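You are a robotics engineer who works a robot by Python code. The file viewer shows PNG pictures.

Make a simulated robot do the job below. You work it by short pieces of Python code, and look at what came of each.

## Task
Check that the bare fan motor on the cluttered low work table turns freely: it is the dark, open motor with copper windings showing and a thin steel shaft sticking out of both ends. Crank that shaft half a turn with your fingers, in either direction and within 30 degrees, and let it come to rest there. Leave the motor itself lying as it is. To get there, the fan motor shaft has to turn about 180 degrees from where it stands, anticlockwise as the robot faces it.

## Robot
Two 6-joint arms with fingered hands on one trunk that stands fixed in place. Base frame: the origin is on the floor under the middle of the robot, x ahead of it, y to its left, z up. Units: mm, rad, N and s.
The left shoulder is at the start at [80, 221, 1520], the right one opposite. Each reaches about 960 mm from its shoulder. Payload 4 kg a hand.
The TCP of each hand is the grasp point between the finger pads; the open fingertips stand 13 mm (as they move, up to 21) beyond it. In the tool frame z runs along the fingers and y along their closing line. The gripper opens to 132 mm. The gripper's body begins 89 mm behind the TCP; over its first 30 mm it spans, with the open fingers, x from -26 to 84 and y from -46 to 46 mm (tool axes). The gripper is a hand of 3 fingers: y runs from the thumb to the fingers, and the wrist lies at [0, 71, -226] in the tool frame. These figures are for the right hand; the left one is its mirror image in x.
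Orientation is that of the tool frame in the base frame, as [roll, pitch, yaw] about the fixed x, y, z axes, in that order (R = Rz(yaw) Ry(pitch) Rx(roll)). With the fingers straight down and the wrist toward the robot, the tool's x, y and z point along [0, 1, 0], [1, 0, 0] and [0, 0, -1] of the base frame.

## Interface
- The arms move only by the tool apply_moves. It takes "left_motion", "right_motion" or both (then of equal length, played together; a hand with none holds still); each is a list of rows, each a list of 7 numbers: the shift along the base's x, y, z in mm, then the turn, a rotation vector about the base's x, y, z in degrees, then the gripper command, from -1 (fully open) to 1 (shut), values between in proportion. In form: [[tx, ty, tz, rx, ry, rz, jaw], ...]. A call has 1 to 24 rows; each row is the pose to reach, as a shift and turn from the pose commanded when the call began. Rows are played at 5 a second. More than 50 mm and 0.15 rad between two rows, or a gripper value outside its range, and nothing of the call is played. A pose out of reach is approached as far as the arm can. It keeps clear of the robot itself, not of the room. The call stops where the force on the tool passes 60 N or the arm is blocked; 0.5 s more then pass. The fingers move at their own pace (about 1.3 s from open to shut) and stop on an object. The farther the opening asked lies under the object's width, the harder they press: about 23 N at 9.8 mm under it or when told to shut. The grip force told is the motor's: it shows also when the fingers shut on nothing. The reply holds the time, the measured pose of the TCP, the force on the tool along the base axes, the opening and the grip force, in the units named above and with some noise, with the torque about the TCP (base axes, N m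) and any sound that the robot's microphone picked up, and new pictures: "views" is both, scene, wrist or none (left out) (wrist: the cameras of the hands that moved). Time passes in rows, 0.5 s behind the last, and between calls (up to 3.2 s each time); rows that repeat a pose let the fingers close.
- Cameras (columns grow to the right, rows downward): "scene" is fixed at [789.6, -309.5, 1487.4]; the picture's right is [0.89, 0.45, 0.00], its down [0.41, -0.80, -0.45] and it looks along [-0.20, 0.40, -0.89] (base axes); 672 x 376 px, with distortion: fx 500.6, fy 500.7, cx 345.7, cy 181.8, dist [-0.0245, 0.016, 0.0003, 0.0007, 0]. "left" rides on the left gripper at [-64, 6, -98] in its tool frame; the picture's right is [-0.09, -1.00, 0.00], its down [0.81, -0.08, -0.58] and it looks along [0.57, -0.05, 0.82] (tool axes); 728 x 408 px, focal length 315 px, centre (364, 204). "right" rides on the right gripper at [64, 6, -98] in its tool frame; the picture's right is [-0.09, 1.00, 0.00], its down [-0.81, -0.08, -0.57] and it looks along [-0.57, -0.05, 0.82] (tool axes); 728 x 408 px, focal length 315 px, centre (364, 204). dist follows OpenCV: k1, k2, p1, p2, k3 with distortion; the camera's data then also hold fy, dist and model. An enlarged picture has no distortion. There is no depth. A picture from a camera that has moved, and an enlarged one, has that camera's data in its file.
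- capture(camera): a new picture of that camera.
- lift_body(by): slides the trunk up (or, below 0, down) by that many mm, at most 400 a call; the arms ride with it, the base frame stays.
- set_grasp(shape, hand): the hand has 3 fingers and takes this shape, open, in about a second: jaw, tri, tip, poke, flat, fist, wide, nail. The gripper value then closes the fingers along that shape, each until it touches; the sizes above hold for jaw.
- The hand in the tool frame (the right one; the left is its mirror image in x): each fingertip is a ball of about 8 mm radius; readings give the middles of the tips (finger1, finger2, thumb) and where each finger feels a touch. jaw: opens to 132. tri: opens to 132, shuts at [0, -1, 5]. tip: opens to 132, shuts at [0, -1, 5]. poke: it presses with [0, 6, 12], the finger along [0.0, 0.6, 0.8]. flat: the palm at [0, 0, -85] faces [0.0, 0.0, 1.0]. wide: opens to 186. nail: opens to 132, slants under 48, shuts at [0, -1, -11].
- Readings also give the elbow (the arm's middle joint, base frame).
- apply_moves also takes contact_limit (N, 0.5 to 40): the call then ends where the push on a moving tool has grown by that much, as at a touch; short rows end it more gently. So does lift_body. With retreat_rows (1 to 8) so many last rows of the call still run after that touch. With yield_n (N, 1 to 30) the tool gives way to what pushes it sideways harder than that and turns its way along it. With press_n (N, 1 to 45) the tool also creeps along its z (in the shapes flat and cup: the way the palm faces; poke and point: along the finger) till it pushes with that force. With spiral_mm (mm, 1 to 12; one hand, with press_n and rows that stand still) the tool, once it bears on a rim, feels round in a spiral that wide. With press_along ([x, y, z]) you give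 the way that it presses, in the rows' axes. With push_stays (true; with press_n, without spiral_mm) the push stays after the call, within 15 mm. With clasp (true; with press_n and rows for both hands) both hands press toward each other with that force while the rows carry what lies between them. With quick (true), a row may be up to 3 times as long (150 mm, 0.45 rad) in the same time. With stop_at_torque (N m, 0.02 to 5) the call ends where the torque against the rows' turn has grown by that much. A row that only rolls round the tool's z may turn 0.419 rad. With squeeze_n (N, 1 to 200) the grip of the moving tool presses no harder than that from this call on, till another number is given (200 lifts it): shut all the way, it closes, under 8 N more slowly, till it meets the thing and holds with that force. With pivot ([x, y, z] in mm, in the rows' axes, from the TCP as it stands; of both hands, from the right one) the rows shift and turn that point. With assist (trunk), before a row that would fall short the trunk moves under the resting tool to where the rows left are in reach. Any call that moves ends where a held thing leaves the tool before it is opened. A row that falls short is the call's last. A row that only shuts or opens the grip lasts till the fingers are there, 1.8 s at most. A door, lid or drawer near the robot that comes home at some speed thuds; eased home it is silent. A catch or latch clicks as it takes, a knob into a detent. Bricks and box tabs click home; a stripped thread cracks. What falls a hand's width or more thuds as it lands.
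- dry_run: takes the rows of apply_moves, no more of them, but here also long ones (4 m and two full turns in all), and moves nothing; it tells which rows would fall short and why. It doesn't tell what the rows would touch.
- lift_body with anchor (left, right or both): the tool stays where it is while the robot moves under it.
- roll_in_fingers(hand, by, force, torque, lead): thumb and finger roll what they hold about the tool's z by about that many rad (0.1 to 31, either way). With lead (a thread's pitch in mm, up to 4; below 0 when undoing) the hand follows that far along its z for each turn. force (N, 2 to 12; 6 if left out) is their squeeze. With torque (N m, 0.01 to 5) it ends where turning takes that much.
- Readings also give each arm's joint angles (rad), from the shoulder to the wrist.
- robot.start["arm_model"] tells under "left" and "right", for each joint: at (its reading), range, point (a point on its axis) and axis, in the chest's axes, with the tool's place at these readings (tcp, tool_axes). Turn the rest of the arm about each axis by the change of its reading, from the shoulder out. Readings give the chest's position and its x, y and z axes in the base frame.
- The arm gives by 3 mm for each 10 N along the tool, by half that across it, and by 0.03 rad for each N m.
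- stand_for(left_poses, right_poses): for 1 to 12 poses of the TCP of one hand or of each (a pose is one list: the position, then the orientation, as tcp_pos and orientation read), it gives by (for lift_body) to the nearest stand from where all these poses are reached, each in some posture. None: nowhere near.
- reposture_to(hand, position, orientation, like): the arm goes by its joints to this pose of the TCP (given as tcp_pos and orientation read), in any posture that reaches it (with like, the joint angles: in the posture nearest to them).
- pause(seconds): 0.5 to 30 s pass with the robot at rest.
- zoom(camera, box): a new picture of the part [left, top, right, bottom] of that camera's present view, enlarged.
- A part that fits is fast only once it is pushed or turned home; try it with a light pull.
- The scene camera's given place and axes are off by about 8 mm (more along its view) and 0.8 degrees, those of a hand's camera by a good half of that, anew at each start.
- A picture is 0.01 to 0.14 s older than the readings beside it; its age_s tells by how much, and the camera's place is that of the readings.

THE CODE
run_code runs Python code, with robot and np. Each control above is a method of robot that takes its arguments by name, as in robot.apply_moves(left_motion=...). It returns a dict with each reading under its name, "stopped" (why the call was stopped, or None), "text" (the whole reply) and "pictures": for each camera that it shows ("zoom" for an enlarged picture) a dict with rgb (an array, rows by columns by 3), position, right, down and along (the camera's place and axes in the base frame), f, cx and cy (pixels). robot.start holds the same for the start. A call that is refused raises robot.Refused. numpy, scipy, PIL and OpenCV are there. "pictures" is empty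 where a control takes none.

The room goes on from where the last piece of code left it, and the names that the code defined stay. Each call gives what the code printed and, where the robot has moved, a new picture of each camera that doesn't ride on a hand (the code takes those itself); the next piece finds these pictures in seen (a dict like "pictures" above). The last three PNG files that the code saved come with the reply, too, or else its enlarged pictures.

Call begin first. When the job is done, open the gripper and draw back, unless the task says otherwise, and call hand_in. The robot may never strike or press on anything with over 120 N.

Request:
begin()

```text
The code runs in /workdir/runs/start0.
t: 0.0
left_tcp_pos: [404.8, 93.5, 801.6]
left_orientation: [-3.14, -0.001, 1.572]
left_contact_force: [0.3, 0.3, -1.1]
left_ft_torque: [0.02, -0.02, 0.0]
left_grip_width: 131.8
left_grasp_force: 0.1
left_shape: jaw
left_fingertips: [[-12.6, 74.3, 4.9], [11.8, 73.7, 4.8], [-1.0, -74.6, 3.8]]
left_joint angles: [-0.312, 0.152, 0.0, 1.15, 0.215, -1.965, 0.326]
left_elbow: [168.3, 193.2, 1156.5]
right_tcp_pos: [440.6, -218.3, 801.4]
right_orientation: [-3.141, 0.001, 1.57]
right_contact_force: [0.6, 0.8, -0.2]
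right_ft_torque: [-0.03, -0.01, -0.02]
right_grip_width: 131.9
right_grasp_force: 0.1
right_shape: jaw
right_fingertips: [[12.2, 74.8, 5.7], [-12.9, 74.1, 4.3], [-0.4, -74.5, 3.6]]
right_joint angles: [-0.009, 0.199, 0.0, 1.087, 0.007, -1.983, 0.01]
right_elbow: [191.3, -220.0, 1159.1]
trunk travel left (down, up): [-773.0, 67.0]
chest position: [3.7, 0.3, 1520.2]
chest axes: [[1.0, -0.0002, -0.0022], [0.0002, 1.0, 0.0003], [0.0022, -0.0003, 1.0]]
at 0 s; pictures: scene
```

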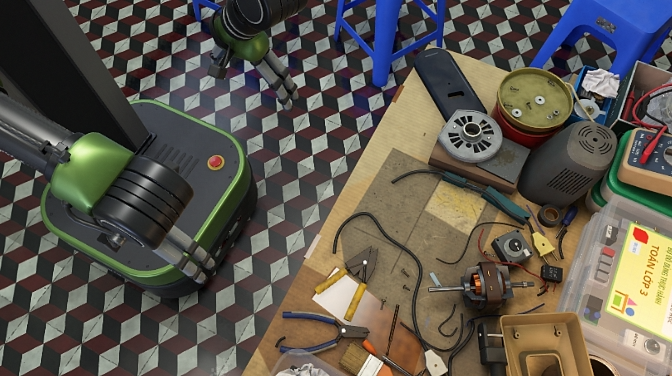

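```python
import numpy as np
from PIL import Image
print(robot.start.keys())
print({k:v for k,v in robot.start['pictures']['scene'].items() if k!='rgb'})
print(robot.start['arm_model'])
z=robot.zoom(camera='scene',box=[410,235,560,335])
print(z['text'])
Image.fromarray(z['pictures']['zoom']['rgb']).save('z1.png')
r=robot.capture(camera='right')
Image.fromarray(r['pictures']['right']['rgb']).save('r.png')
l=robot.capture(camera='left')
Image.fromarray(l['pictures']['left']['rgb']).save('l.png')
print({k:v for k,v in r['pictures']['right'].items() if k!='rgb'})
print({k:v for k,v in z['pictures']['zoom'].items() if k!='rgb'})
```

```text
dict_keys(['stopped', 'text', 't', 'left_tcp_pos', 'left_orientation', 'left_contact_force', 'left_ft_torque', 'left_grip_width', 'left_grasp_force', 'left_shape', 'left_fingertips', 'left_joint angles', 'left_elbow', 'right_tcp_pos', 'right_orientation', 'right_contact_force', 'right_ft_torque', 'right_grip_width', 'right_grasp_force', 'right_shape', 'right_fingertips', 'right_joint angles', 'right_elbow', 'trunk travel left (down, up)', 'chest position', 'chest axes', 'pictures', 'arm_model'])
{'position': array([ 789.6, -309.5, 1487.4]), 'right': array([0.8906, 0.4547, 0.    ]), 'down': array([ 0.4068, -0.7969, -0.4466]), 'along': array([-0.2031,  0.3978, -0.8947]), 'f': 500.6, 'cx': 345.7, 'cy': 181.8, 'fy': 500.7, 'dist': array([-0.0245,  0.016 ,  0.0003,  0.0007,  0.    ]), 'model': 'radial', 'age_s': 0.124}
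{'left': {'at': [-0.31241, 0.15115, 0.0, 1.1507, 0.2152, -1.96611, 0.32707], 'range': [[-1.8675, 1.8675], [-1.15192, 2.16421], [0.0, 0.0], [0.03491, 2.56563], [-2.86234, 2.86234], [-2.00713, 2.00713], [-3.00197, 3.00197]], 'point': [[76.5, 221.3, 103.8], [76.7, 221.3, 0.2], [93.1, 216.0, -110.9], [167.0, 192.3, -364.6], [257.9, 162.9, -430.0], [471.4, 94.0, -491.3], [426.6, 94.0, -545.1]], 'axis': [[-0.0022, 0.0003, 1.0], [-0.3073, -0.9516, -0.0004], [0.0, 0.0, 0.0], [-0.3073, -0.9516, -0.0004], [-0.918, 0.2963, 0.2635], [-0.2467, -0.947, 0.2056], [0.6401, 0.0001, 0.7683]], 'slides': [False, False, False, False, False, False, False], 'tcp': [401.5, 94.0, -717.2], 'tool_axes': [[-0.0002, 1.0, 0.0], [1.0, 0.0002, 0.0036], [0.0036, 0.0, -1.0]]}, 'right': {'at': [-0.00942, 0.19967, 0.0, 1.08682, 0.00663, -1.98339, 0.01012], 'range': [[-1.8675, 1.8675], [-1.15192, 2.16421], [0.0, 0.0], [0.03491, 2.56563], [-2.86234, 2.86234], [-2.00713, 2.00713], [-3.00197, 3.00197]], 'point': [[76.5, -220.4, 104.0], [76.7, -220.4, 0.4], [99.3, -220.2, -109.8], [189.1, -219.4, -359.4], [283.6, -218.6, -426.3], [507.0, -216.5, -491.1], [462.2, -216.5, -544.8]], 'axis': [[0.0022, -0.0003, -1.0], [0.0094, -1.0, 0.0003], [0.0, 0.0, 0.0], [0.0094, -1.0, 0.0003], [0.9604, 0.009, -0.2784], [0.0076, -1.0, -0.0061], [-0.6403, -0.0002, -0.7682]], 'slides': [False, False, False, False, False, False, False], 'tcp': [437.0, -216.6, -716.9], 'tool_axes': [[0.0001, 1.0, -0.0004], [1.0, -0.0001, 0.0033], [0.0033, -0.0004, -1.0]]}}
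3.75 times; it has an f, cx and cy of its own
{'position': array([ 446.2, -153.1,  898.9]), 'right': array([ 0.9955, -0.0948, -0.0022]), 'down': array([-0.0764, -0.8151,  0.5742]), 'along': array([-0.0562, -0.5715, -0.8186]), 'f': 314.6, 'cx': 364.0, 'cy': 204.0, 'age_s': 0.034}
{'position': array([ 789.6, -309.5, 1487.4]), 'right': array([0.8906, 0.4547, 0.    ]), 'down': array([ 0.4068, -0.7969, -0.4466]), 'along': array([-0.2031,  0.3978, -0.8947]), 'f': 1878.2, 'cx': -188.4, 'cy': -199.7, 'age_s': 0.124}
at 0 s; pictures: z1.png, r.png, l.png
```

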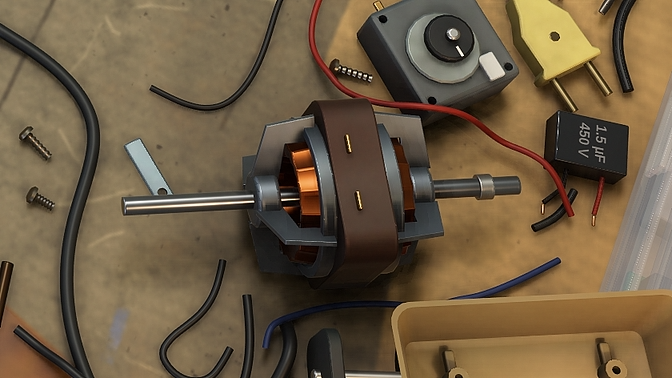

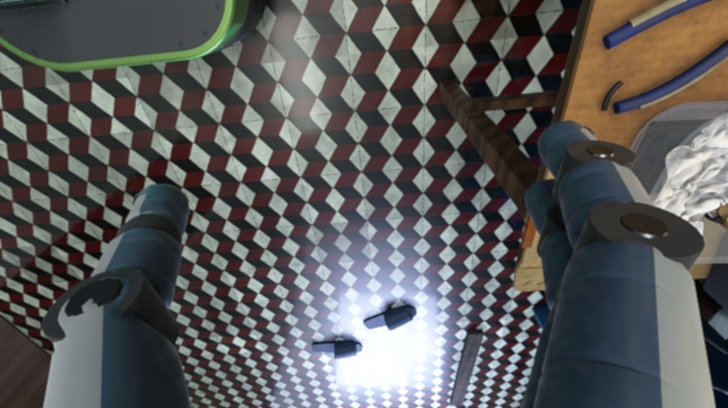

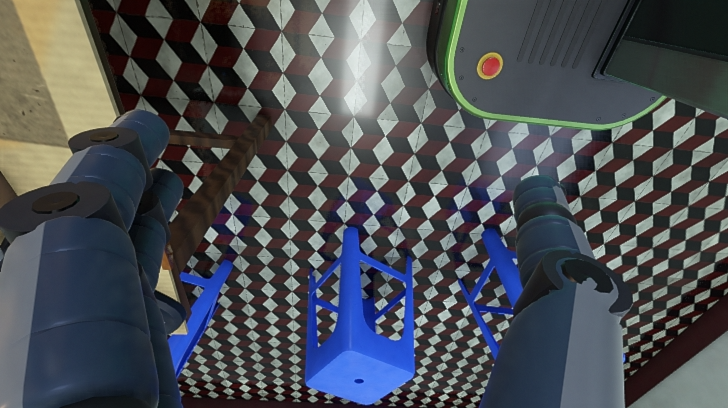

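```python
import cv2
from scipy.spatial.transform import Rotation as Rot
def ray(p,u,v):
    if 'dist' in p and p.get('dist') is not None:
        K=np.array([[p['f'],0,p['cx']],[0,p.get('fy',p['f']),p['cy']],[0,0,1]])
        x,y=cv2.undistortPoints(np.array([[[u,v]]],float),K,np.array(p['dist']))[0,0]
    else:
        x,y=(u-p['cx'])/p['f'],(v-p['cy'])/p['f']
    d=np.array(p['along'])+x*np.array(p['right'])+y*np.array(p['down'])
    return np.array(p['position'],float),d/np.linalg.norm(d)
def tri(rs):
    A=np.zeros((3,3));b=np.zeros(3)
    for o,d in rs:
        M=np.eye(3)-np.outer(d,d);A+=M;b+=M@o
    x=np.linalg.solve(A,b)
    return x,[round(float(np.linalg.norm(np.cross(x-o,d))),2) for o,d in rs]
def atz(r,z):
    o,d=r;return o+d*(z-o[2])/d[2]
def proj(p,X):
    d=np.array(X)-p['position'];zz=d@p['along']
    return np.array([p['cx']+p['f']*(d@p['right'])/zz,p['cy']+p['f']*(d@p['down'])/zz])
S=robot.start['pictures']['scene'];R0=r['pictures']['right'];L0=l['pictures']['left'];Z0=z['pictures']['zoom']
print(tri([ray(S,284,314),ray(R0,608,42)]))
print(tri([ray(S,281,348),ray(R0,620,107)]))
for zz in (560,600,640):
    print(zz,atz(ray(Z0,124,206),zz),atz(ray(Z0,255,200),zz),atz(ray(Z0,520,185),zz))
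z2=robot.zoom(camera='scene',box=[260,150,660,376])
Image.fromarray(z2['pictures']['zoom']['rgb']).save('z2.png')
z3=robot.zoom(camera='scene',box=[415,260,495,305])
Image.fromarray(z3['pictures']['zoom']['rgb']).save('z3.png')
```

```text
(array([ 618.19444337, -202.51473954,  645.78779651]), [1.82, 1.82])
(array([ 641.74408894, -251.54682138,  648.75042802]), [1.33, 1.33])
560 [820.38683519 -27.58827568 560.        ] [877.41817535   4.92013534 560.        ] [992.84862958  72.37359976 560.        ]
600 [819.05895789 -39.74750468 600.        ] [873.63046021  -8.64122483 600.        ] [984.08224487  55.90288163 600.        ]
640 [817.73108059 -51.90673367 640.        ] [869.84274508 -22.20258499 640.        ] [975.31586016  39.4321635  640.        ]
at 0 s; pictures: z2.png, z3.png
```

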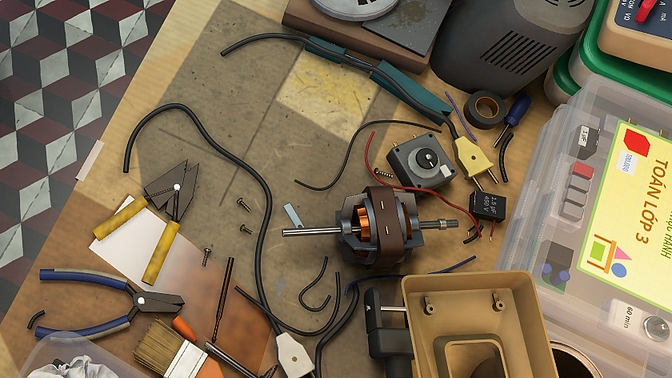

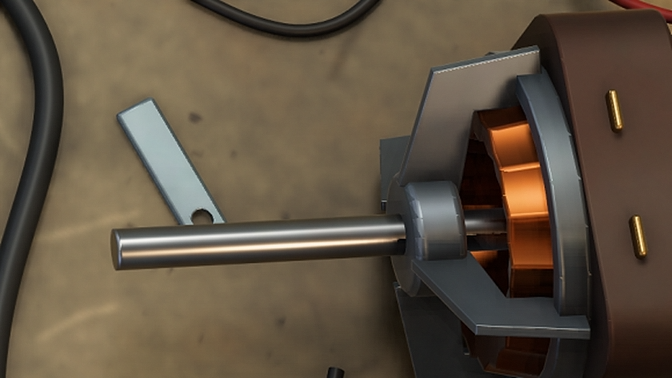

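```python
z4=robot.zoom(camera='scene',box=[475,262,555,307])
Image.fromarray(z4['pictures']['zoom']['rgb']).save('z4.png')
z5=robot.zoom(camera='scene',box=[430,255,542,318])
Image.fromarray(z5['pictures']['zoom']['rgb']).save('z5.png')
a=np.array([0.867,0.498,0]);a/=np.linalg.norm(a);up=np.array([0,0,1.]);p=np.cross(up,a)
def Rtool(xdir,ang):
    zt=-up; xt=xdir; yt=np.cross(zt,xt)
    R=np.column_stack([xt,yt,zt])
    return Rot.from_rotvec(a*np.radians(ang)).as_matrix()@R
def rpy(R): return Rot.from_matrix(R).as_euler('xyz').tolist()
G=np.array([835,-52,680.])
for hand in ('left','right'):
  for sgn in (1,-1):
    for angs in ([0],[-30,0,30],[-45,0,45],[-60,0],[0,60]):
        poses=[G.tolist()+rpy(Rtool(sgn*a,t)) for t in angs]
        try:
            o=robot.stand_for(**{hand+'_poses':poses})
            print(hand,sgn,angs,o['text'])
        except Exception as e: print(hand,sgn,angs,e)
```

```text
left 1 [0] by: None
left 1 [-30, 0, 30] by: None
left 1 [-45, 0, 45] by: None
left 1 [-60, 0] by: None
left 1 [0, 60] by: None
left -1 [0] by: None
left -1 [-30, 0, 30] by: None
left -1 [-45, 0, 45] by: None
left -1 [-60, 0] by: None
left -1 [0, 60] by: None
right 1 [0] by: None
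right 1 [-30, 0, 30] by: None
right 1 [-45, 0, 45] by: None
right 1 [-60, 0] by: None
right 1 [0, 60] by: None
right -1 [0] by: None
right -1 [-30, 0, 30] by: None
right -1 [-45, 0, 45] by: None
right -1 [-60, 0] by: None
right -1 [0, 60] by: None
at 0 s; pictures: scene, z4.png, z5.png
```

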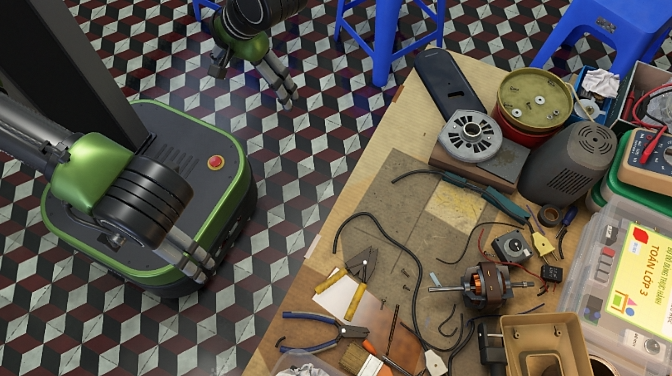

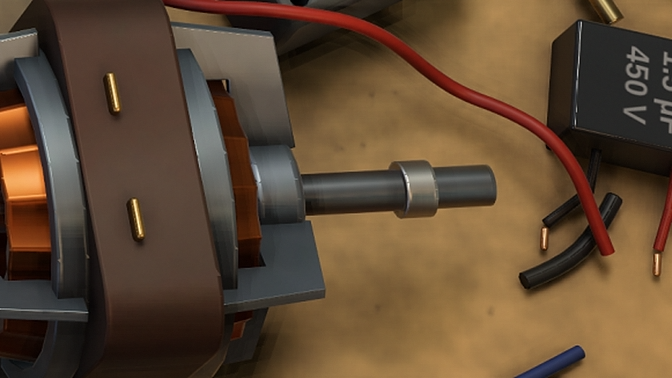

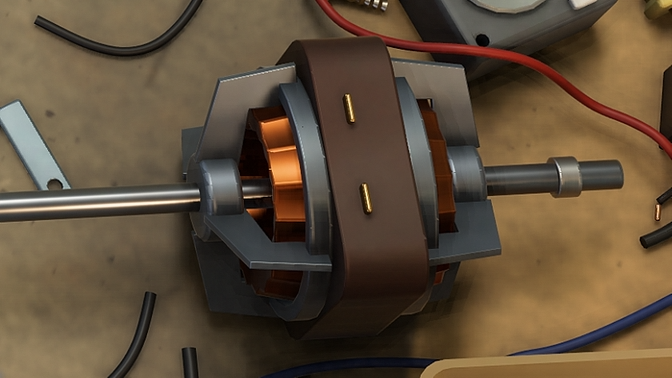

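```python
from scipy.optimize import least_squares
AM=robot.start['arm_model']
CP0=np.array(robot.start['chest position']);CA=np.array(robot.start['chest axes']).T
def fk(hand,q,dz=0,full=False):
    m=AM[hand];R=np.eye(3);t=np.zeros(3);pts=[]
    for i in range(7):
        ax=np.array(m['axis'][i]);pt=np.array(m['point'][i])
        pts.append(R@pt+t)
        if np.linalg.norm(ax)<.5: continue
        Ri=Rot.from_rotvec(ax/np.linalg.norm(ax)*(q[i]-m['at'][i])).as_matrix()
        t=t+R@(pt-Ri@pt);R=R@Ri
    P=R@np.array(m['tcp'])+t;Rt=R@np.array(m['tool_axes']).T
    off=CP0+np.array([0,0,dz])
    if full: return CA@P+off,CA@Rt,[CA@x+off for x in pts]
    return CA@P+off,CA@Rt
print(fk('right',robot.start['right_joint angles']))
idx=[0,1,3,4,5,6]
def ik(hand,P,R,dz,q0=None,n=1,rng=np.random.default_rng(0)):
    m=AM[hand];lo=np.array(m['range'])[idx,0];hi=np.array(m['range'])[idx,1]
    def f(x):
        q=np.zeros(7);q[idx]=x
        Pp,Rr=fk(hand,q,dz)
        return np.r_[Pp-P,200*Rot.from_matrix(Rr@R.T).as_rotvec()]
    out=[]
    for k in range(n):
        x0=np.clip(np.array(q0)[idx],lo+1e-3,hi-1e-3) if (q0 is not None and k==0) else rng.uniform(lo,hi)
        s=least_squares(f,x0,bounds=(lo,hi),max_nfev=60)
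        q=np.zeros(7);q[idx]=s.x
        out.append((np.linalg.norm(s.fun),q))
    return sorted(out,key=lambda x:x[0])
def Rt2(beta,roll,ang):
    # z leans toward +a by beta from straight down; roll 0: x = up/forward side ; ang about the shaft
    b=np.radians(beta)
    zt=-up*np.cos(b)+a*np.sin(b); xt=a*np.cos(b)+up*np.sin(b); yt=np.cross(zt,xt)
    R=np.column_stack([xt,yt,zt])@Rot.from_euler('z',roll,degrees=True).as_matrix()
    return Rot.from_rotvec(a*np.radians(ang)).as_matrix()@R
for hand in ('right','left'):
    sh=np.array([80,-221 if hand=='right' else 221])
    for roll in (0,180):
        for beta in (20,30,40,50,60,70):
            row=[]
            for ang in (-90,-60,-30,0,30,60,90):
                R=Rt2(beta,roll,ang);W=G+R@np.array([0,71,-226])
                row.append('%4d/%4d'%(np.linalg.norm(W[:2]-sh),W[2]))
            print(hand,roll,beta,' '.join(row))
q=np.array([0,1.57,0,0.035,0,0,0]);print(fk('right',q,0,True))
```

```text
(array([ 438.75172582, -216.2274819 ,  802.05059412]), array([[ 7.33566612e-04,  1.00000712e+00,  9.96810720e-04],
       [ 9.99999826e-01, -7.35877139e-04,  3.29402612e-04],
       [ 3.30243610e-04,  9.96587950e-04, -1.00000744e+00]]))
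right 0 20  661/ 751  666/ 847  686/ 899  726/ 892  771/ 828  799/ 724  795/ 609
right 0 30  626/ 751  633/ 839  654/ 885  694/ 875  736/ 814  761/ 716  756/ 609
right 0 40  596/ 751  604/ 828  627/ 865  665/ 853  703/ 794  724/ 705  717/ 609
right 0 50  571/ 751  582/ 814  606/ 841  640/ 825  672/ 770  687/ 691  678/ 609
right 0 60  555/ 751  568/ 797  591/ 813  620/ 793  644/ 742  653/ 675  642/ 609
right 0 70  548/ 751  562/ 780  583/ 782  606/ 757  621/ 711  622/ 657  609/ 609
right 180 20  661/ 609  661/ 724  664/ 828  680/ 892  716/ 899  761/ 847  795/ 751
right 180 30  626/ 609  626/ 716  629/ 814  645/ 875  679/ 885  723/ 839  756/ 751
right 180 40  596/ 609  595/ 705  599/ 794  614/ 853  645/ 865  686/ 828  717/ 751
right 180 50  571/ 609  569/ 691  573/ 770  587/ 825  614/ 841  649/ 814  678/ 751
right 180 60  555/ 609  551/ 675  554/ 742  565/ 793  587/ 813  616/ 797  642/ 751
right 180 70  548/ 609  541/ 657  542/ 711  549/ 757  565/ 782  587/ 780  609/ 751
left 0 20  595/ 751  640/ 847  719/ 899  813/ 892  896/ 828  942/ 724  935/ 609
left 0 30  581/ 751  627/ 839  704/ 885  795/ 875  872/ 814  912/ 716  904/ 609
left 0 40  576/ 751  622/ 828  696/ 865  779/ 853  847/ 794  881/ 705  870/ 609
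left 0 50  581/ 751  626/ 814  693/ 841  766/ 825  822/ 770  847/ 691  833/ 609
left 0 60  595/ 751  638/ 797  697/ 813  756/ 793  798/ 742  813/ 675  794/ 609
left 0 70  616/ 751  657/ 780  705/ 782  749/ 757  775/ 711  778/ 657  755/ 609
left 180 20  595/ 609  591/ 724  626/ 828  698/ 892  791/ 899  879/ 847  935/ 751
left 180 30  581/ 609  575/ 716  608/ 814  676/ 875  765/ 885  849/ 839  904/ 751
left 180 40  576/ 609  567/ 705  596/ 794  658/ 853  739/ 865  817/ 828  870/ 751
left 180 50  581/ 609  568/ 691  590/ 770  642/ 825  713/ 841  783/ 814  833/ 751
left 180 60  595/ 609  578/ 675  590/ 742  630/ 793  688/ 813  748/ 797  794/ 751
left 180 70  616/ 609  595/ 657  597/ 711  622/ 757  664/ 782  713/ 780  755/ 751
(array([1013.57472556, -220.33680882, 1629.9624204 ]), array([[ 2.30465683e-04, -6.68537944e-01,  7.43688636e-01],
       [ 1.00000012e+00,  1.57217289e-04, -1.67939356e-04],
       [-4.96785781e-06,  7.43688605e-01,  6.68538104e-01]]), [array([  80.38472, -220.1465 , 1623.96558]), array([  80.35709406, -220.11519844, 1520.36514   ]), array([ 192.85109356, -220.1193608 , 1520.32253265]), array([ 455.41898013, -220.14720915, 1558.0490328 ]), array([ 566.0443746 , -220.23911494, 1523.86455244]), array([ 798.52815975, -220.27127282, 1531.77422381]), array([ 868.42249812, -220.27009883, 1534.12695624])])
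at 0 s; pictures: none, as the robot has not moved
```

```python
def show(o,hand='right'):
    print('t',o['t'],'stop',o['stopped'])
    for k in o:
        if k.startswith(hand) : print('  ',k,o[k])
for sh in ('tri','nail','tip'):
    o=robot.set_grasp(shape=sh,hand='right');print(sh,o['right_fingertips'],o['right_grip_width'])
    for g in (0.6,0.88):
        o=robot.apply_moves(right_motion=[[0,0,0,0,0,0,g]]*2,views='wrist');print(g,o['right_fingertips'],o['right_grip_width'])
    Image.fromarray(o['pictures']['right']['rgb']).save(sh+'.png')
print(o['text'])
```

```text
tri [[12.2, 74.8, 5.7], [-12.9, 74.1, 4.3], [-0.4, -74.5, 3.6]] 131.9
0.6 [[12.5, 21.3, 4.4], [-11.7, 20.8, 5.9], [0.0, -21.6, 3.7]] 25.7
0.88 [[11.8, 11.5, 5.8], [-12.0, 11.4, 4.8], [0.3, -12.9, 4.7]] 8.4
nail [[11.9, 72.1, 6.1], [-12.1, 72.2, 6.1], [0.2, -72.1, 5.0]] 130.9
0.6 [[12.7, 21.2, -11.1], [-12.1, 21.3, -10.9], [0.2, -22.1, -12.3]] 26.2
0.88 [[12.4, 11.5, -11.3], [-12.2, 10.6, -10.0], [-0.2, -13.8, -12.2]] 7.6
tip [[11.8, 72.3, 7.0], [-11.1, 71.8, 6.4], [0.8, -74.0, 5.4]] 131.7
0.6 [[12.0, 20.7, 5.3], [-12.3, 21.4, 5.4], [0.4, -21.4, 4.3]] 27.2
0.88 [[11.7, 9.8, 3.9], [-12.7, 10.5, 4.1], [0.6, -10.8, 3.3]] 8.8
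t: 15.2
left_tcp_pos: [404.3, 93.7, 802.0]
left_orientation: [-3.139, -0.001, 1.572]
left_contact_force: [0.0, -0.2, -0.5]
left_mean force: [0.25, -0.21, 0.31]
left_ft_torque: [-0.02, -0.01, 0.0]
left_grip_width: 131.8
left_grasp_force: 0.1
left_shape: jaw
left_fingertips: [[-12.6, 74.3, 4.9], [11.8, 73.7, 4.8], [-1.0, -74.6, 3.8]]
left_joint angles: [-0.312, 0.15, 0.0, 1.154, 0.215, -1.969, 0.328]
left_elbow: [166.1, 192.3, 1153.3]
right_tcp_pos: [439.6, -215.8, 802.1]
right_orientation: [-3.141, 0.001, 1.57]
right_contact_force: [0.4, 1.4, 0.2]
right_mean force: [0.17, -0.06, 0.02]
right_ft_torque: [0.03, 0.03, 0.01]
right_grip_width: 8.8
right_grasp_force: 0.1
right_shape: tip
right_fingertips: [[11.7, 9.8, 3.9], [-12.7, 10.5, 4.1], [0.6, -10.8, 3.3]]
right_joint angles: [-0.01, 0.197, 0.0, 1.093, 0.007, -1.986, 0.01]
right_elbow: [191.7, -221.0, 1161.4]
right joints allow a turn about the tool's z of: [2.967, -2.967]
trunk travel left (down, up): [-773.0, 67.0]
chest position: [3.7, 0.3, 1520.2]
chest axes: [[1.0, 0.0, -0.0021], [0.0, 1.0, 0.0003], [0.0021, -0.0003, 1.0]]
at 15 s; pictures: scene, tri.png, nail.png, tip.png
```

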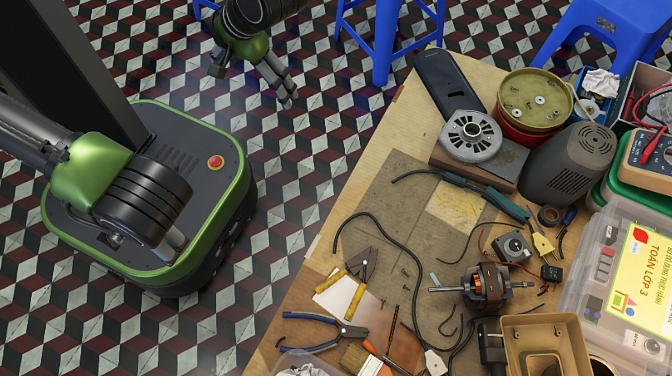

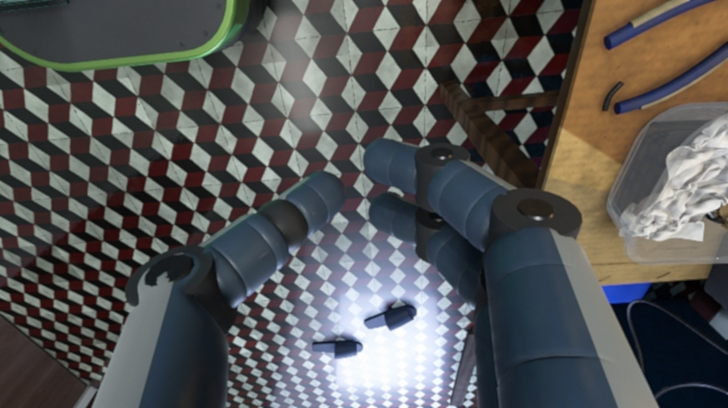

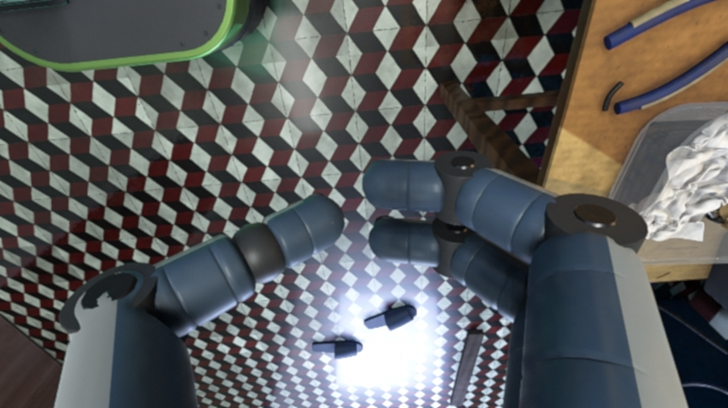

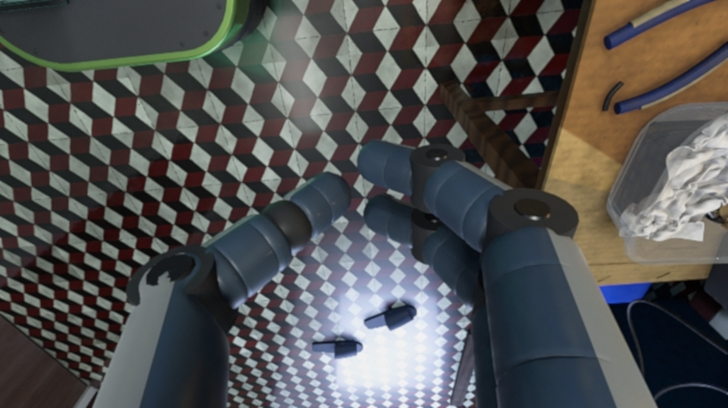

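```python
def toolR(o,hand='right'): return Rot.from_euler('xyz',o[hand+'_orientation']).as_matrix()
def pix_tool(o,u,v,x):
    oo,d=ray(o['pictures']['right'],u,v);R=toolR(o)
    oo=R.T@(oo-np.array(o['right_tcp_pos']));d=R.T@d
    return (oo+d*(x-oo[0])/d[0]).round(1)
print('tip PIP',pix_tool(o,535,208,23),'DIP',pix_tool(o,437,155,21),'tip',pix_tool(o,382,162,12),'thumb knuckle',pix_tool(o,170,268,11),'thumb tip',pix_tool(o,330,194,0))
o=robot.set_grasp(shape='jaw',hand='right')
o=robot.apply_moves(right_motion=[[0,0,0,0,0,0,0.6]]*2,views='wrist');print(o['right_fingertips'],o['right_grip_width'])
Image.fromarray(o['pictures']['right']['rgb']).save('jaw1.png');oj1=o
o=robot.apply_moves(right_motion=[[0,0,0,0,0,0,0.88]]*2,views='wrist');print(o['right_fingertips'],o['right_grip_width'])
Image.fromarray(o['pictures']['right']['rgb']).save('jaw2.png');oj2=o
```

```text
tip PIP [ 23.   36.8 -47. ] DIP [ 21.   23.2 -16.6] tip [12.   7.7 -0.9] thumb knuckle [ 11.  -45.6 -44.7] thumb tip [ -0.  -12.3   0.1]
[[11.8, 20.1, 4.8], [-12.3, 20.3, 5.5], [0.5, -22.0, 3.8]] 26.5
[[12.3, 9.4, 4.6], [-11.5, 9.8, 4.5], [-0.2, -12.1, 2.4]] 9.4
at 20 s; pictures: scene, jaw1.png, jaw2.png
```

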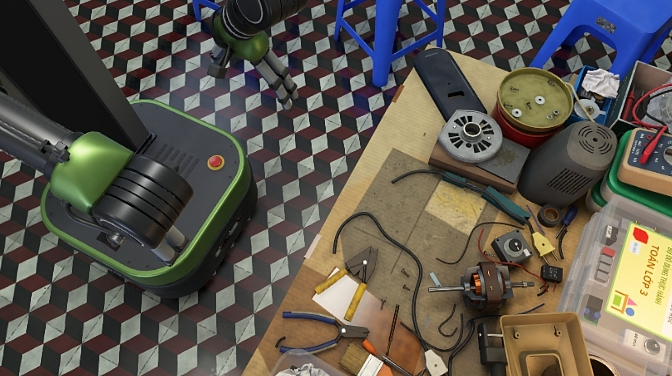

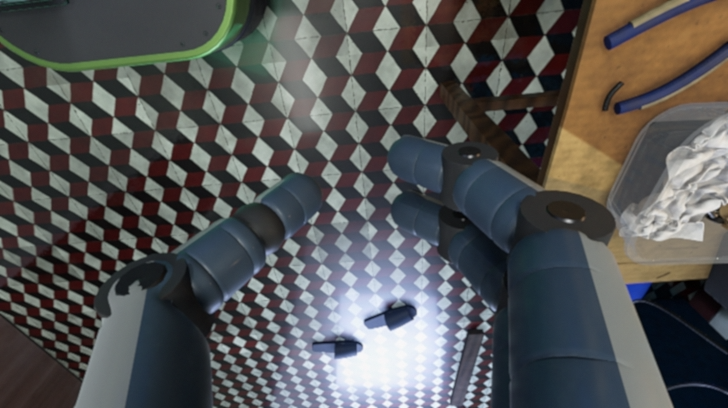

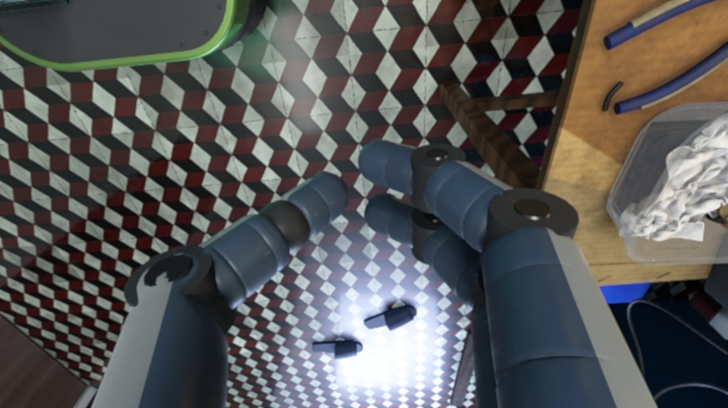

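```python
import time
np.set_printoptions(precision=2,suppress=True,linewidth=160)
t0=time.time()
for roll in (0,180):
  for beta in (25,):
    for dz in (-400,-500,-600):
      sols=[]
      for e,q in ik('right',G,Rt2(beta,roll,-15),dz,n=10):
          if e<1 and not any(np.abs(q-s).max()<.05 for s in sols): sols.append(q)
      for q in sols:
          print('roll',roll,'beta',beta,'dz',dz)
          for ang in (-45,-15,0,20):
              e,qq=ik('right',G,Rt2(beta,roll,ang),dz,q0=q)[0]
              pts=fk('right',qq,dz,True)[2]
              print('   ',ang,round(e,1),qq,pts[3].round(),pts[5].round())
print(time.time()-t0)
```

```text
roll 0 beta 25 dz -500
    -45 0.0 [-0.31  0.9   0.    0.95  0.03 -1.52  1.07] [ 382. -122.  817.] [705. -17. 875.]
    -15 0.0 [-0.16  1.06  0.    0.7   0.56 -1.59  1.06] [ 421. -166.  869.] [ 760. -113.  896.]
    0 1.1 [-0.08  1.28  0.    0.21  0.81 -1.49  0.91] [ 449. -189.  949.] [ 786. -161.  884.]
    20 25.6 [-0.01  1.24  0.    0.21  1.1  -1.56  0.91] [ 447. -217.  933.] [ 782. -214.  853.]
roll 0 beta 25 dz -500
    -45 44.4 [-0.23  0.89  0.    1.   -2.86  1.56 -2.16] [ 387. -148.  813.] [715. -71. 882.]
    -15 0.0 [-0.16  1.06  0.    0.71 -2.59  1.59 -2.09] [ 421. -166.  869.] [ 760. -113.  896.]
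    0 1.0 [-0.08  1.28  0.    0.21 -2.34  1.49 -2.24] [ 449. -189.  949.] [ 786. -161.  884.]
    20 25.5 [-0.01  1.24  0.    0.21 -2.04  1.56 -2.23] [ 447. -217.  933.] [ 782. -214.  853.]
roll 0 beta 25 dz -600
    -45 0.0 [-0.31  1.    0.    1.05  0.03 -1.72  1.08] [ 400. -116.  750.] [705. -17. 875.]
    -15 0.0 [-0.16  1.15  0.    0.82  0.57 -1.76  1.16] [ 433. -164.  801.] [ 760. -113.  896.]
    0 0.0 [-0.08  1.26  0.    0.55  0.81 -1.71  1.14] [ 447. -189.  841.] [ 788. -161.  884.]
    20 14.6 [-0.01  1.37  0.    0.21  1.11 -1.66  1.04] [ 455. -218.  883.] [ 798. -216.  849.]
roll 180 beta 25 dz -400
    -45 7.0 [-0.46  0.98  0.    0.21 -1.69 -1.17 -0.86] [378. -72. 942.] [649.  62. 779.]
    -15 0.0 [-0.35  0.87  0.    0.67 -0.98 -1.08 -1.35] [ 372. -112.  908.] [692.   6. 859.]
    0 0.0 [-0.28  0.91  0.    0.66 -0.67 -1.09 -1.48] [ 388. -132.  921.] [717. -38. 884.]
    20 0.0 [-0.17  1.09  0.    0.34 -0.28 -0.99 -1.59] [ 426. -160.  982.] [ 754. -103.  896.]
roll 180 beta 25 dz -400
    -45 7.0 [-0.46  0.98  0.    0.21  1.45  1.17  2.28] [378. -72. 942.] [649.  62. 779.]
    -15 0.0 [-0.35  0.87  0.    0.67  2.16  1.08  1.79] [ 372. -112.  908.] [692.   6. 859.]
    0 0.0 [-0.28  0.91  0.    0.66  2.48  1.09  1.66] [ 388. -132.  921.] [717. -38. 884.]
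    20 0.0 [-0.17  1.09  0.    0.34  2.86  0.99  1.55] [ 426. -160.  982.] [ 754. -103.  896.]
roll 180 beta 25 dz -500
    -45 0.0 [-0.47  0.82  0.    0.81  1.63  1.19  1.8 ] [348. -85. 792.] [655.  69. 775.]
    -15 0.0 [-0.35  0.87  0.    0.96  2.26  1.26  1.54] [ 373. -112.  808.] [692.   6. 859.]
    0 0.0 [-0.28  0.93  0.    0.92  2.54  1.31  1.48] [ 391. -131.  826.] [717. -38. 884.]
    20 6.1 [-0.18  1.03  0.    0.75  2.86  1.34  1.47] [ 416. -158.  861.] [752. -95. 897.]
roll 180 beta 25 dz -500
    -45 0.0 [-0.47  0.82  0.    0.81 -1.51 -1.19 -1.35] [348. -85. 792.] [655.  69. 775.]
    -15 0.0 [-0.35  0.87  0.    0.96 -0.88 -1.26 -1.6 ] [ 373. -112.  808.] [692.   6. 859.]
    0 0.0 [-0.28  0.93  0.    0.92 -0.6  -1.31 -1.66] [ 391. -131.  826.] [717. -38. 884.]
    20 0.0 [-0.17  1.03  0.    0.75 -0.24 -1.33 -1.69] [ 417. -161.  861.] [ 754. -103.  896.]
roll 180 beta 25 dz -600
    -45 0.0 [-0.47  0.85  0.    1.04 -1.41 -1.22 -1.63] [355. -82. 702.] [655.  69. 775.]
    -15 0.0 [-0.35  0.96  0.    1.08 -0.84 -1.39 -1.77] [ 390. -106.  738.] [692.   6. 859.]
    0 0.0 [-0.28  1.03  0.    1.02 -0.58 -1.48 -1.77] [ 408. -126.  760.] [717. -38. 884.]
    20 0.0 [-0.17  1.13  0.    0.85 -0.24 -1.53 -1.74] [ 430. -159.  794.] [ 754. -103.  896.]
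roll 180 beta 25 dz -600
    -45 0.0 [-0.47  0.85  0.    1.04  1.74  1.22  1.52] [355. -82. 702.] [655.  69. 775.]
    -15 0.0 [-0.35  0.96  0.    1.08  2.3   1.39  1.37] [ 390. -106.  738.] [692.   6. 859.]
    0 0.0 [-0.28  1.03  0.    1.02  2.56  1.48  1.37] [ 408. -126.  760.] [717. -38. 884.]
    20 7.4 [-0.19  1.13  0.    0.86  2.86  1.53  1.41] [ 429. -154.  794.] [752. -93. 897.]
4.7177979946136475
at 20 s; pictures: none, as the robot has not moved
```

```python
qr=[-0.28,0.93,0,0.92,-0.6,-1.31,-1.66]
Rr=Rt2(25,180,0)
for P,dz in [((680,-130,1280),0),((680,-130,1130),-150),((680,-130,1050),0),((640,-140,1000),0),((640,-140,1000),-240),((680,-130,900),-480),((780,-80,800),-480)]:
    e,q=ik('right',np.array(P,float),Rr,dz,q0=qr)[0];pts=fk('right',q,dz,True)[2]
    print(P,dz,round(e,1),q,pts[3].round(),pts[5].round())
Rd=np.column_stack([[0,1,0],[1,0,0],[0,0,-1.]])
Rl=Rot.from_euler('y',-55,degrees=True).as_matrix()@Rd
print(Rl[:,2])
for P in [(600,400,1400),(560,400,1380),(620,420,1400)]:
    e,q=ik('left',np.array(P,float),Rl,0,q0=robot.start['left_joint angles'])[0];pts=fk('left',q,0,True)[2]
    print(P,round(e,1),q,pts[3].round(),pts[5].round())
zz=robot.zoom(camera='scene',box=[300,0,672,210]);Image.fromarray(zz['pictures']['zoom']['rgb']).save('z6.png')
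for nm,(u,v) in dict(corner=(432,43),edge=(305,257),cap=(470,135),tin=(535,100),cover=(590,142),boxc=(503,316),cloth=(300,365)).items():
    print(nm,atz(ray(S,u,v),640).round(),atz(ray(S,u,v),720).round())
```

```text
(680, -130, 1280) 0 0.0 [-0.21  0.63  0.    1.85 -0.56 -1.81 -2.04] [ 326. -167. 1239.] [ 562. -116. 1484.]
(680, -130, 1130) -150 0.0 [-0.21  0.63  0.    1.85 -0.56 -1.81 -2.04] [ 326. -167. 1089.] [ 562. -116. 1334.]
(680, -130, 1050) 0 0.0 [-0.21  0.33  0.    1.58 -0.56 -1.32 -1.74] [ 234. -187. 1178.] [ 562. -116. 1254.]
(640, -140, 1000) 0 0.0 [-0.21  0.2   0.    1.61 -0.57 -1.24 -1.69] [ 188. -197. 1160.] [ 522. -126. 1204.]
(640, -140, 1000) -240 0.0 [-0.21  0.47  0.    1.98 -0.55 -1.79 -2.03] [ 281. -177.  964.] [ 522. -126. 1204.]
(680, -130, 900) -480 0.0 [-0.21  0.84  0.    1.83 -0.59 -1.97 -2.15] [ 377. -156.  817.] [ 562. -116. 1104.]
(780, -80, 800) -480 0.0 [-0.26  0.86  0.    1.37 -0.57 -1.62 -1.88] [ 379. -141.  824.] [ 662.  -66. 1004.]
[ 0.82  0.   -0.57]
(600, 400, 1400) 93.5 [ 0.48  0.4   0.    2.27  0.25 -2.01 -0.29] [ 243.  305. 1191.] [ 411.  392. 1478.]
(560, 400, 1380) 93.1 [ 0.52  0.28  0.    2.38  0.27 -2.01 -0.32] [ 202.  292. 1171.] [ 367.  387. 1457.]
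(620, 420, 1400) 88.1 [ 0.5   0.48  0.    2.17  0.26 -2.01 -0.31] [ 261.  320. 1204.] [ 435.  413. 1486.]
corner [611. 458. 640.] [628. 385. 720.]
edge [601. -97. 640.] [ 619. -117.  720.]
cap [770. 272. 640.] [772. 217. 720.]
tin [860. 414. 640.] [853. 345. 720.]
cover [988. 366. 640.] [969. 302. 720.]
boxc [946. -37. 640.] [931. -62. 720.]
cloth [ 681. -259.  640.] [ 691. -263.  720.]
at 20 s; pictures: z6.png
```

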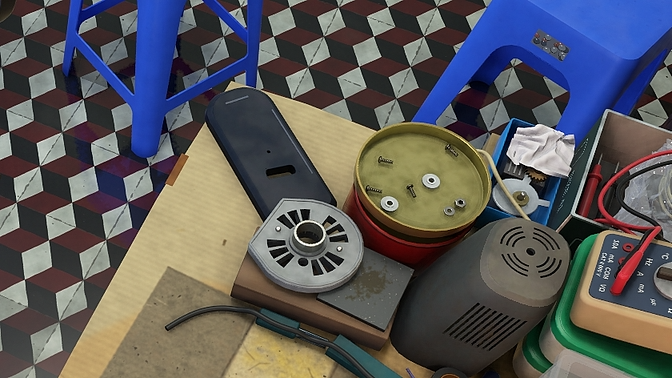

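```python
Rl=Rot.from_euler('y',-90,degrees=True).as_matrix()@Rd
Pl=np.array([620,330,1400.])
e,q=ik('left',Pl,Rl,0,q0=robot.start['left_joint angles'])[0];pts=fk('left',q,0,True)[2]
print(round(e,1),q,pts[3].round(),pts[5].round())
def pose(o,hand='right'): return np.array(o[hand+'_tcp_pos']),toolR(o,hand)
def rows_to(P0,R0_,P1,R1,g,step=30,astep=0.1,hold=0):
    rv=Rot.from_matrix(R1@R0_.T).as_rotvec();d=np.array(P1)-P0
    n=int(max(1,np.ceil(np.linalg.norm(d)/step),np.ceil(np.linalg.norm(rv)/astep)))
    rows=[list(map(float,np.r_[d*i/n,np.degrees(rv)*i/n,g])) for i in range(1,n+1)]
    return rows+[rows[-1]]*hold
P0,R0_=pose(o,'left')
# first aside and up, so that it keeps off the table edge
rows=rows_to(P0,R0_,Pl,Rl,-1,step=35,astep=.08);print(len(rows))
print(robot.dry_run(left_motion=rows)['text'])
P0,R0_=pose(o,'right')
rowsr=rows_to(P0,R0_,[640,-140,1000],Rr,0.5,step=35,astep=.1);print(len(rowsr))
print(robot.dry_run(right_motion=rowsr)['text'])
```

```text
0.0 [ 0.33  0.32  0.    2.39  0.26 -1.85 -0.14] [ 226.  272. 1176.] [ 394.  330. 1471.]
20
left hand would fall short: row 2, 3, 4, 5, 6, 7, 8, 9, 10, 11, 12, 13, 14 (row 2: joint 5 at its end (1 is at the shoulder); short by 35.0 mm and 0.07 rad; another posture of the arm reaches the last pose; with assist the robot looks for a place from which the rows are in reach)
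left fingertips at the last pose, as now bent (base frame): [[625.0, 318.0, 1474.0], [625.0, 342.0, 1474.0], [624.0, 330.0, 1325.0]]
22
every row is in reach
right fingertips at the last pose, as now bent (base frame): [[627.0, -136.0, 990.0], [646.0, -125.0, 1000.0], [647.0, -151.0, 997.0]]
at 20 s; pictures: scene
```

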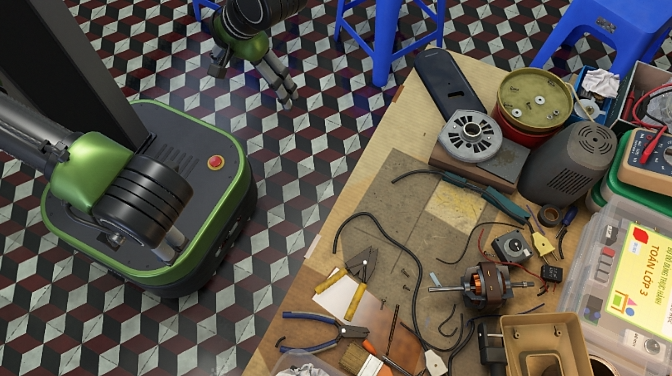

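```python
P0,R0_=pose(o,'left')
Rl1=Rot.from_euler('y',-55,degrees=True).as_matrix()@Rd
rows=rows_to(P0,R0_,[560,260,1000],Rl1,-1,step=25,astep=.07)
t=robot.dry_run(left_motion=rows)['text'];print(t)
if 'every row' in t:
    o=robot.apply_moves(left_motion=rows,views='none');print(o['stopped'],o['left_tcp_pos'])
    P0,R0_=pose(o,'left')
    rows=rows_to(P0,R0_,Pl,Rl,-1,step=30,astep=.07)
    t=robot.dry_run(left_motion=rows)['text'];print(t)
    if 'every row' in t:
        o=robot.apply_moves(left_motion=rows,views='none');print(o['stopped'],o['left_tcp_pos'])
        o=robot.apply_moves(right_motion=rowsr,views='both')
        print(o['text'])
        Image.fromarray(o['pictures']['right']['rgb']).save('r.png')
```

```text
every row is in reach
left fingertips at the last pose, as now bent (base frame): [[606.0, 248.0, 1058.0], [606.0, 272.0, 1058.0], [520.0, 260.0, 936.0]]
None [560.2, 259.5, 999.8]
every row is in reach
left fingertips at the last pose, as now bent (base frame): [[624.0, 319.0, 1474.0], [624.0, 343.0, 1474.0], [624.0, 330.0, 1325.0]]
None [620.0, 332.6, 1399.1]
t: 32.7
left_tcp_pos: [620.0, 332.9, 1398.6]
left_orientation: [1.568, 0.002, 1.567]
left_contact_force: [0.0, -0.5, 0.0]
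left_ft_torque: [0.01, 0.01, 0.0]
left_grip_width: 131.8
left_grasp_force: 0.1
left_shape: jaw
left_fingertips: [[-12.6, 74.3, 4.9], [11.8, 73.7, 4.8], [-1.0, -74.6, 3.8]]
left_joint angles: [0.342, 0.314, 0.0, 2.395, 0.274, -1.85, -0.147]
left_elbow: [224.2, 270.4, 1174.5]
right_tcp_pos: [641.5, -140.7, 1000.2]
right_orientation: [3.138, 0.434, -2.619]
right_contact_force: [0.0, -0.1, 0.1]
right_ft_torque: [-0.01, 0.07, 0.02]
right_grip_width: 33.0
right_grasp_force: 0.0
right_shape: jaw
right_fingertips: [[11.8, 24.8, 5.2], [-12.0, 25.0, 5.0], [0.1, -25.4, 4.0]]
right_joint angles: [-0.209, 0.194, 0.0, 1.623, -0.569, -1.243, -1.698]
right_elbow: [187.2, -200.2, 1159.6]
right joints allow a turn about the tool's z of: [1.396, -1.047]
trunk travel left (down, up): [-773.0, 67.0]
chest position: [3.2, 1.0, 1520.4]
chest axes: [[1.0, 0.0, -0.0024], [0.0, 1.0, -0.0004], [0.0024, 0.0004, 1.0]]
at 33 s; pictures: scene, r.png
```

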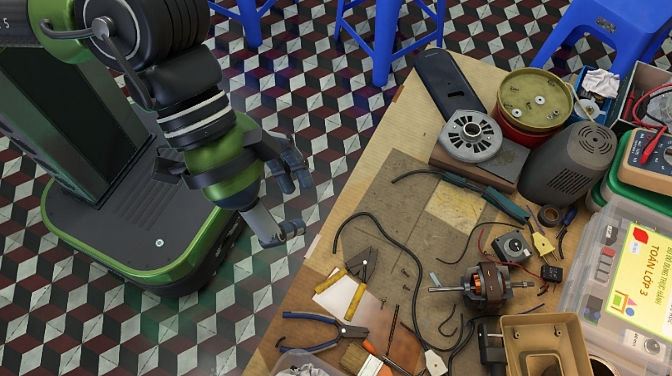

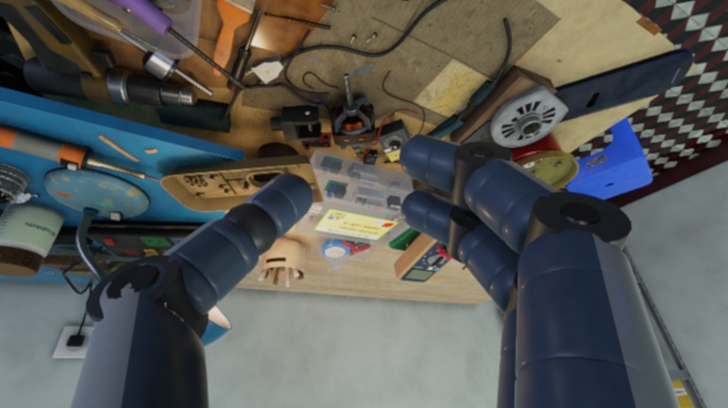

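```python
views=[o['pictures']['right']]
o=robot.lift_body(by=-120);print(o['stopped'],o['right_tcp_pos'],o['left_tcp_pos'])
P0,R0_=pose(o)
o=robot.apply_moves(right_motion=rows_to(P0,R0_,[700,-125,860],Rr,0.5,step=15),views='none');print(o['stopped'],o['right_tcp_pos'])
o=robot.lift_body(by=-350,anchor='right');print(o['text'])
c=robot.capture(camera='right');views.append(c['pictures']['right'])
Image.fromarray(c['pictures']['right']['rgb']).save('r.png')
```

```text
None [641.0, -140.0, 880.2] [619.7, 330.6, 1279.9]
None [697.4, -126.8, 858.9]
t: 42.1
left_tcp_pos: [619.4, 330.7, 929.2]
left_orientation: [1.566, 0.003, 1.569]
left_contact_force: [-0.2, -0.2, -0.1]
left_ft_torque: [-0.01, -0.02, -0.03]
left_grip_width: 131.8
left_grasp_force: 0.0
left_shape: jaw
left_fingertips: [[-12.6, 74.3, 4.9], [11.8, 73.7, 4.8], [-1.0, -74.6, 3.8]]
left_joint angles: [0.34, 0.316, 0.0, 2.396, 0.272, -1.854, -0.145]
left_elbow: [224.7, 270.6, 707.6]
right_tcp_pos: [697.9, -126.6, 859.3]
right_orientation: [3.139, 0.435, -2.62]
right_contact_force: [0.2, -0.7, -0.1]
right_ft_torque: [0.01, 0.04, 0.0]
right_grip_width: 33.0
right_grasp_force: 0.0
right_shape: jaw
right_fingertips: [[11.8, 24.8, 5.2], [-12.0, 25.0, 5.0], [0.1, -25.4, 4.0]]
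right_joint angles: [-0.213, 0.761, 0.0, 1.782, -0.565, -1.864, -2.079]
right_elbow: [360.3, -161.1, 804.7]
trunk travel left (down, up): [-303.0, 537.0]
chest position: [3.2, 1.4, 1050.3]
chest axes: [[1.0, 0.0, -0.003], [0.0, 1.0, -0.0006], [0.003, 0.0006, 1.0]]
at 42 s; pictures: scene, r.png
```

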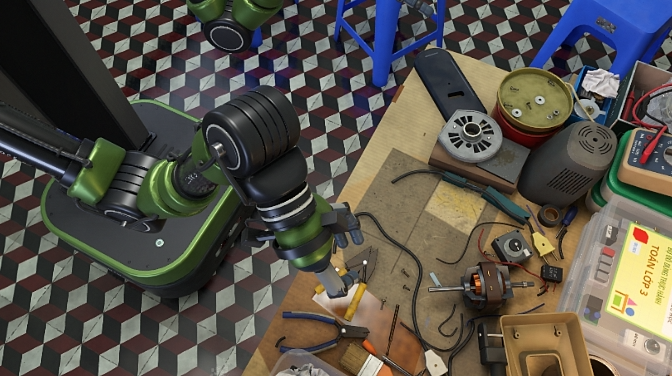

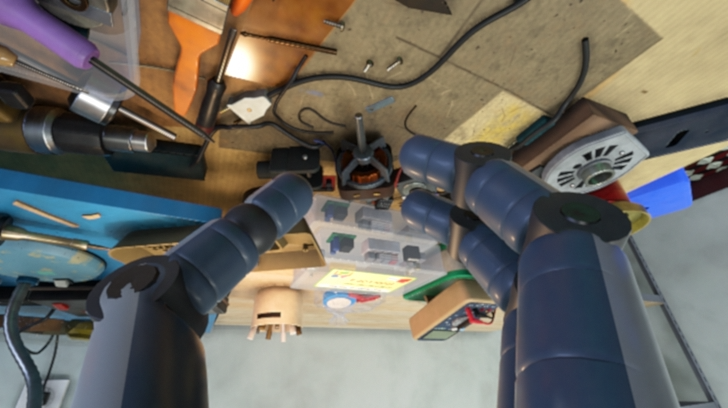

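```python
print(tri([ray(Z0,124,206),ray(views[-1],359,116),ray(views[0],346,75)]))
def mv(P,R,g,step=12,astep=.06,hold=1,**kw):
    global o
    P0,R0_=pose(o)
    rows=rows_to(P0,R0_,P,R,g,step=step,astep=astep,hold=hold)
    kw.setdefault('views','none')
    o=robot.apply_moves(right_motion=rows,**kw)
    P1,R1=pose(o)
    print('stop',o['stopped'],'P',P1,'err',P1-np.array(P),'rot err',np.degrees(Rot.from_matrix(R1@R.T).as_rotvec()),'F',o['right_contact_force'],'w',o['right_grip_width'])
    return o
def zoom_at(X,name,w=122,cam='right'):
    c=robot.capture(camera=cam)['pictures'][cam]
    u,v=proj(c,X);h=w*c['rgb'].shape[0]/c['rgb'].shape[1]
    H,W=c['rgb'].shape[:2]
    u=np.clip(u,w/2,W-w/2);v=np.clip(v,h/2,H-h/2)
    zz=robot.zoom(camera=cam,box=[int(u-w/2),int(v-h/2),int(u+w/2),int(v+h/2)])['pictures']['zoom']
    Image.fromarray(zz['rgb']).save(name);return zz,c
mv([800,-70,780],Rr,0.0)
ZA,CA_=zoom_at([840,-48,678],'za.png',w=182)
Image.fromarray(CA_['rgb']).save('r.png')
```

```text
(array([816.42, -68.13, 685.89]), [2.18, 1.17, 2.27])
stop None P [802.3 -68.8 778.6] err [ 2.3  1.2 -1.4] rot err [-0.15 -0.33  0.05] F [-0.1, 0.7, -0.4] w 65.6
at 45 s; pictures: scene, za.png, r.png
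```

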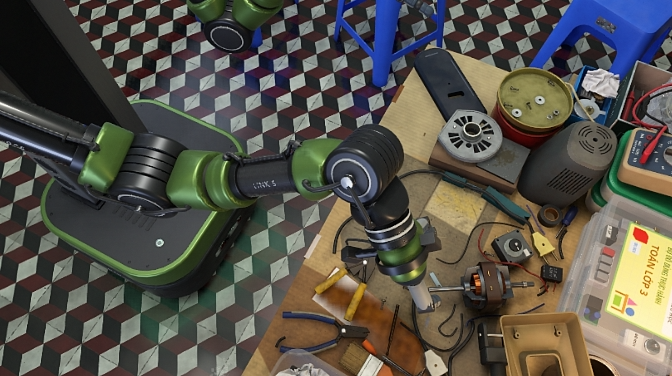

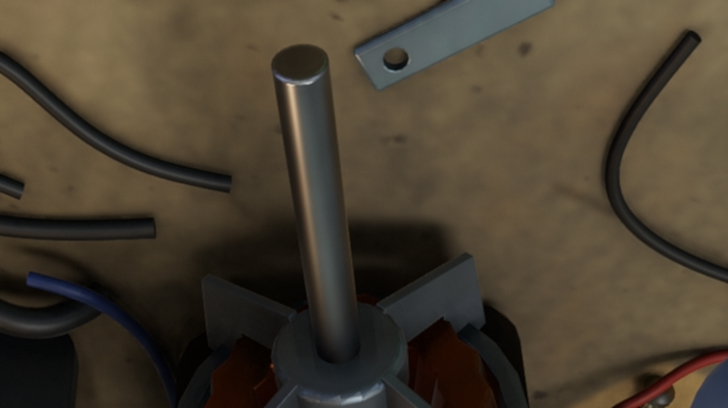

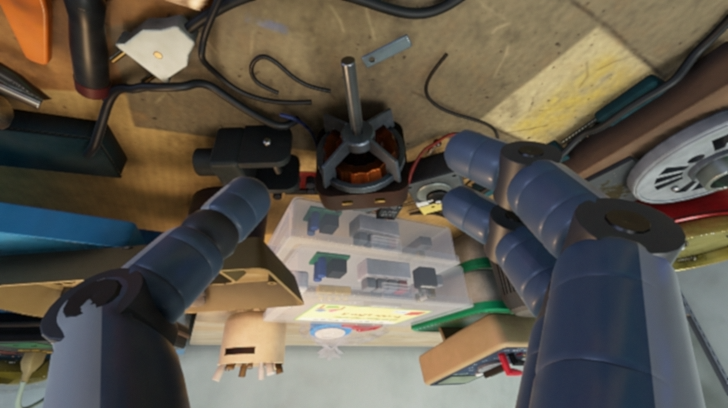

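```python
G=np.array([835,-56,683.])
obs=[dict(z=ZA,P=pose(o)[0],R=pose(o)[1])]
def snap(name,X,w=182):
    global o
    o=robot.pause(seconds=0.6)
    zz,c=zoom_at(X,name,w=w)
    obs.append(dict(z=zz,c=c,P=pose(o)[0],R=pose(o)[1]))
    return zz,c
for i,ang in enumerate((20,-10,-40)):
    R=Rt2(25,180,ang);P=G-60*R[:,2]
    P0,R0_=pose(o)
    t=robot.dry_run(right_motion=rows_to(P0,R0_,P,R,0.0,step=12,astep=.06))['text'];print(t)
    if 'every row' not in t: break
    mv(P,R,0.0)
    snap('zb%d.png'%i,[840,-53,683],w=200)
    print(o['right_joint angles'],o['right_elbow'],o['chest position'])
```

```text
every row is in reach
right fingertips at the last pose, as now bent (base frame): [[793.0, -54.0, 740.0], [814.0, -46.0, 750.0], [842.0, -118.0, 718.0]]
stop None P [822.1 -85.4 736. ] err [-0.18 -0.64  1.9 ] rot err [-0.41  0.3  -0.21] F [0.0, 0.0, -0.7] w 65.7
[-0.129, 0.97, 0.0, 0.962, -0.225, -1.471, -1.766] [407.7, -179.9, 869.7] [3.4, 1.3, 1050.4]
every row is in reach
right fingertips at the last pose, as now bent (base frame): [[781.0, -32.0, 720.0], [799.0, -19.0, 730.0], [830.0, -96.0, 740.0]]
stop None P [808.6 -62.1 736.7] err [ 0.29 -1.66  0.15] rot err [0.03 0.11 0.23] F [-0.4, 0.2, -0.6] w 65.7
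[-0.33, 0.808, 0.0, 1.196, -0.757, -1.388, -1.742] [360.7, -124.3, 815.8] [3.2, 1.6, 1050.4]
every row is in reach
right fingertips at the last pose, as now bent (base frame): [[774.0, -20.0, 691.0], [790.0, -3.0, 698.0], [813.0, -66.0, 748.0]]
stop None P [795.6 -36.2 725.1] err [-0.    2.12  0.44] rot err [0.14 0.04 0.27] F [-0.5, -0.4, -0.3] w 65.7
[-0.503, 0.705, 0.0, 1.115, -1.358, -1.258, -1.538] [315.6, -90.1, 792.8] [3.0, 1.8, 1050.4]
at 53 s; pictures: scene, zb0.png, zb1.png, zb2.png
```

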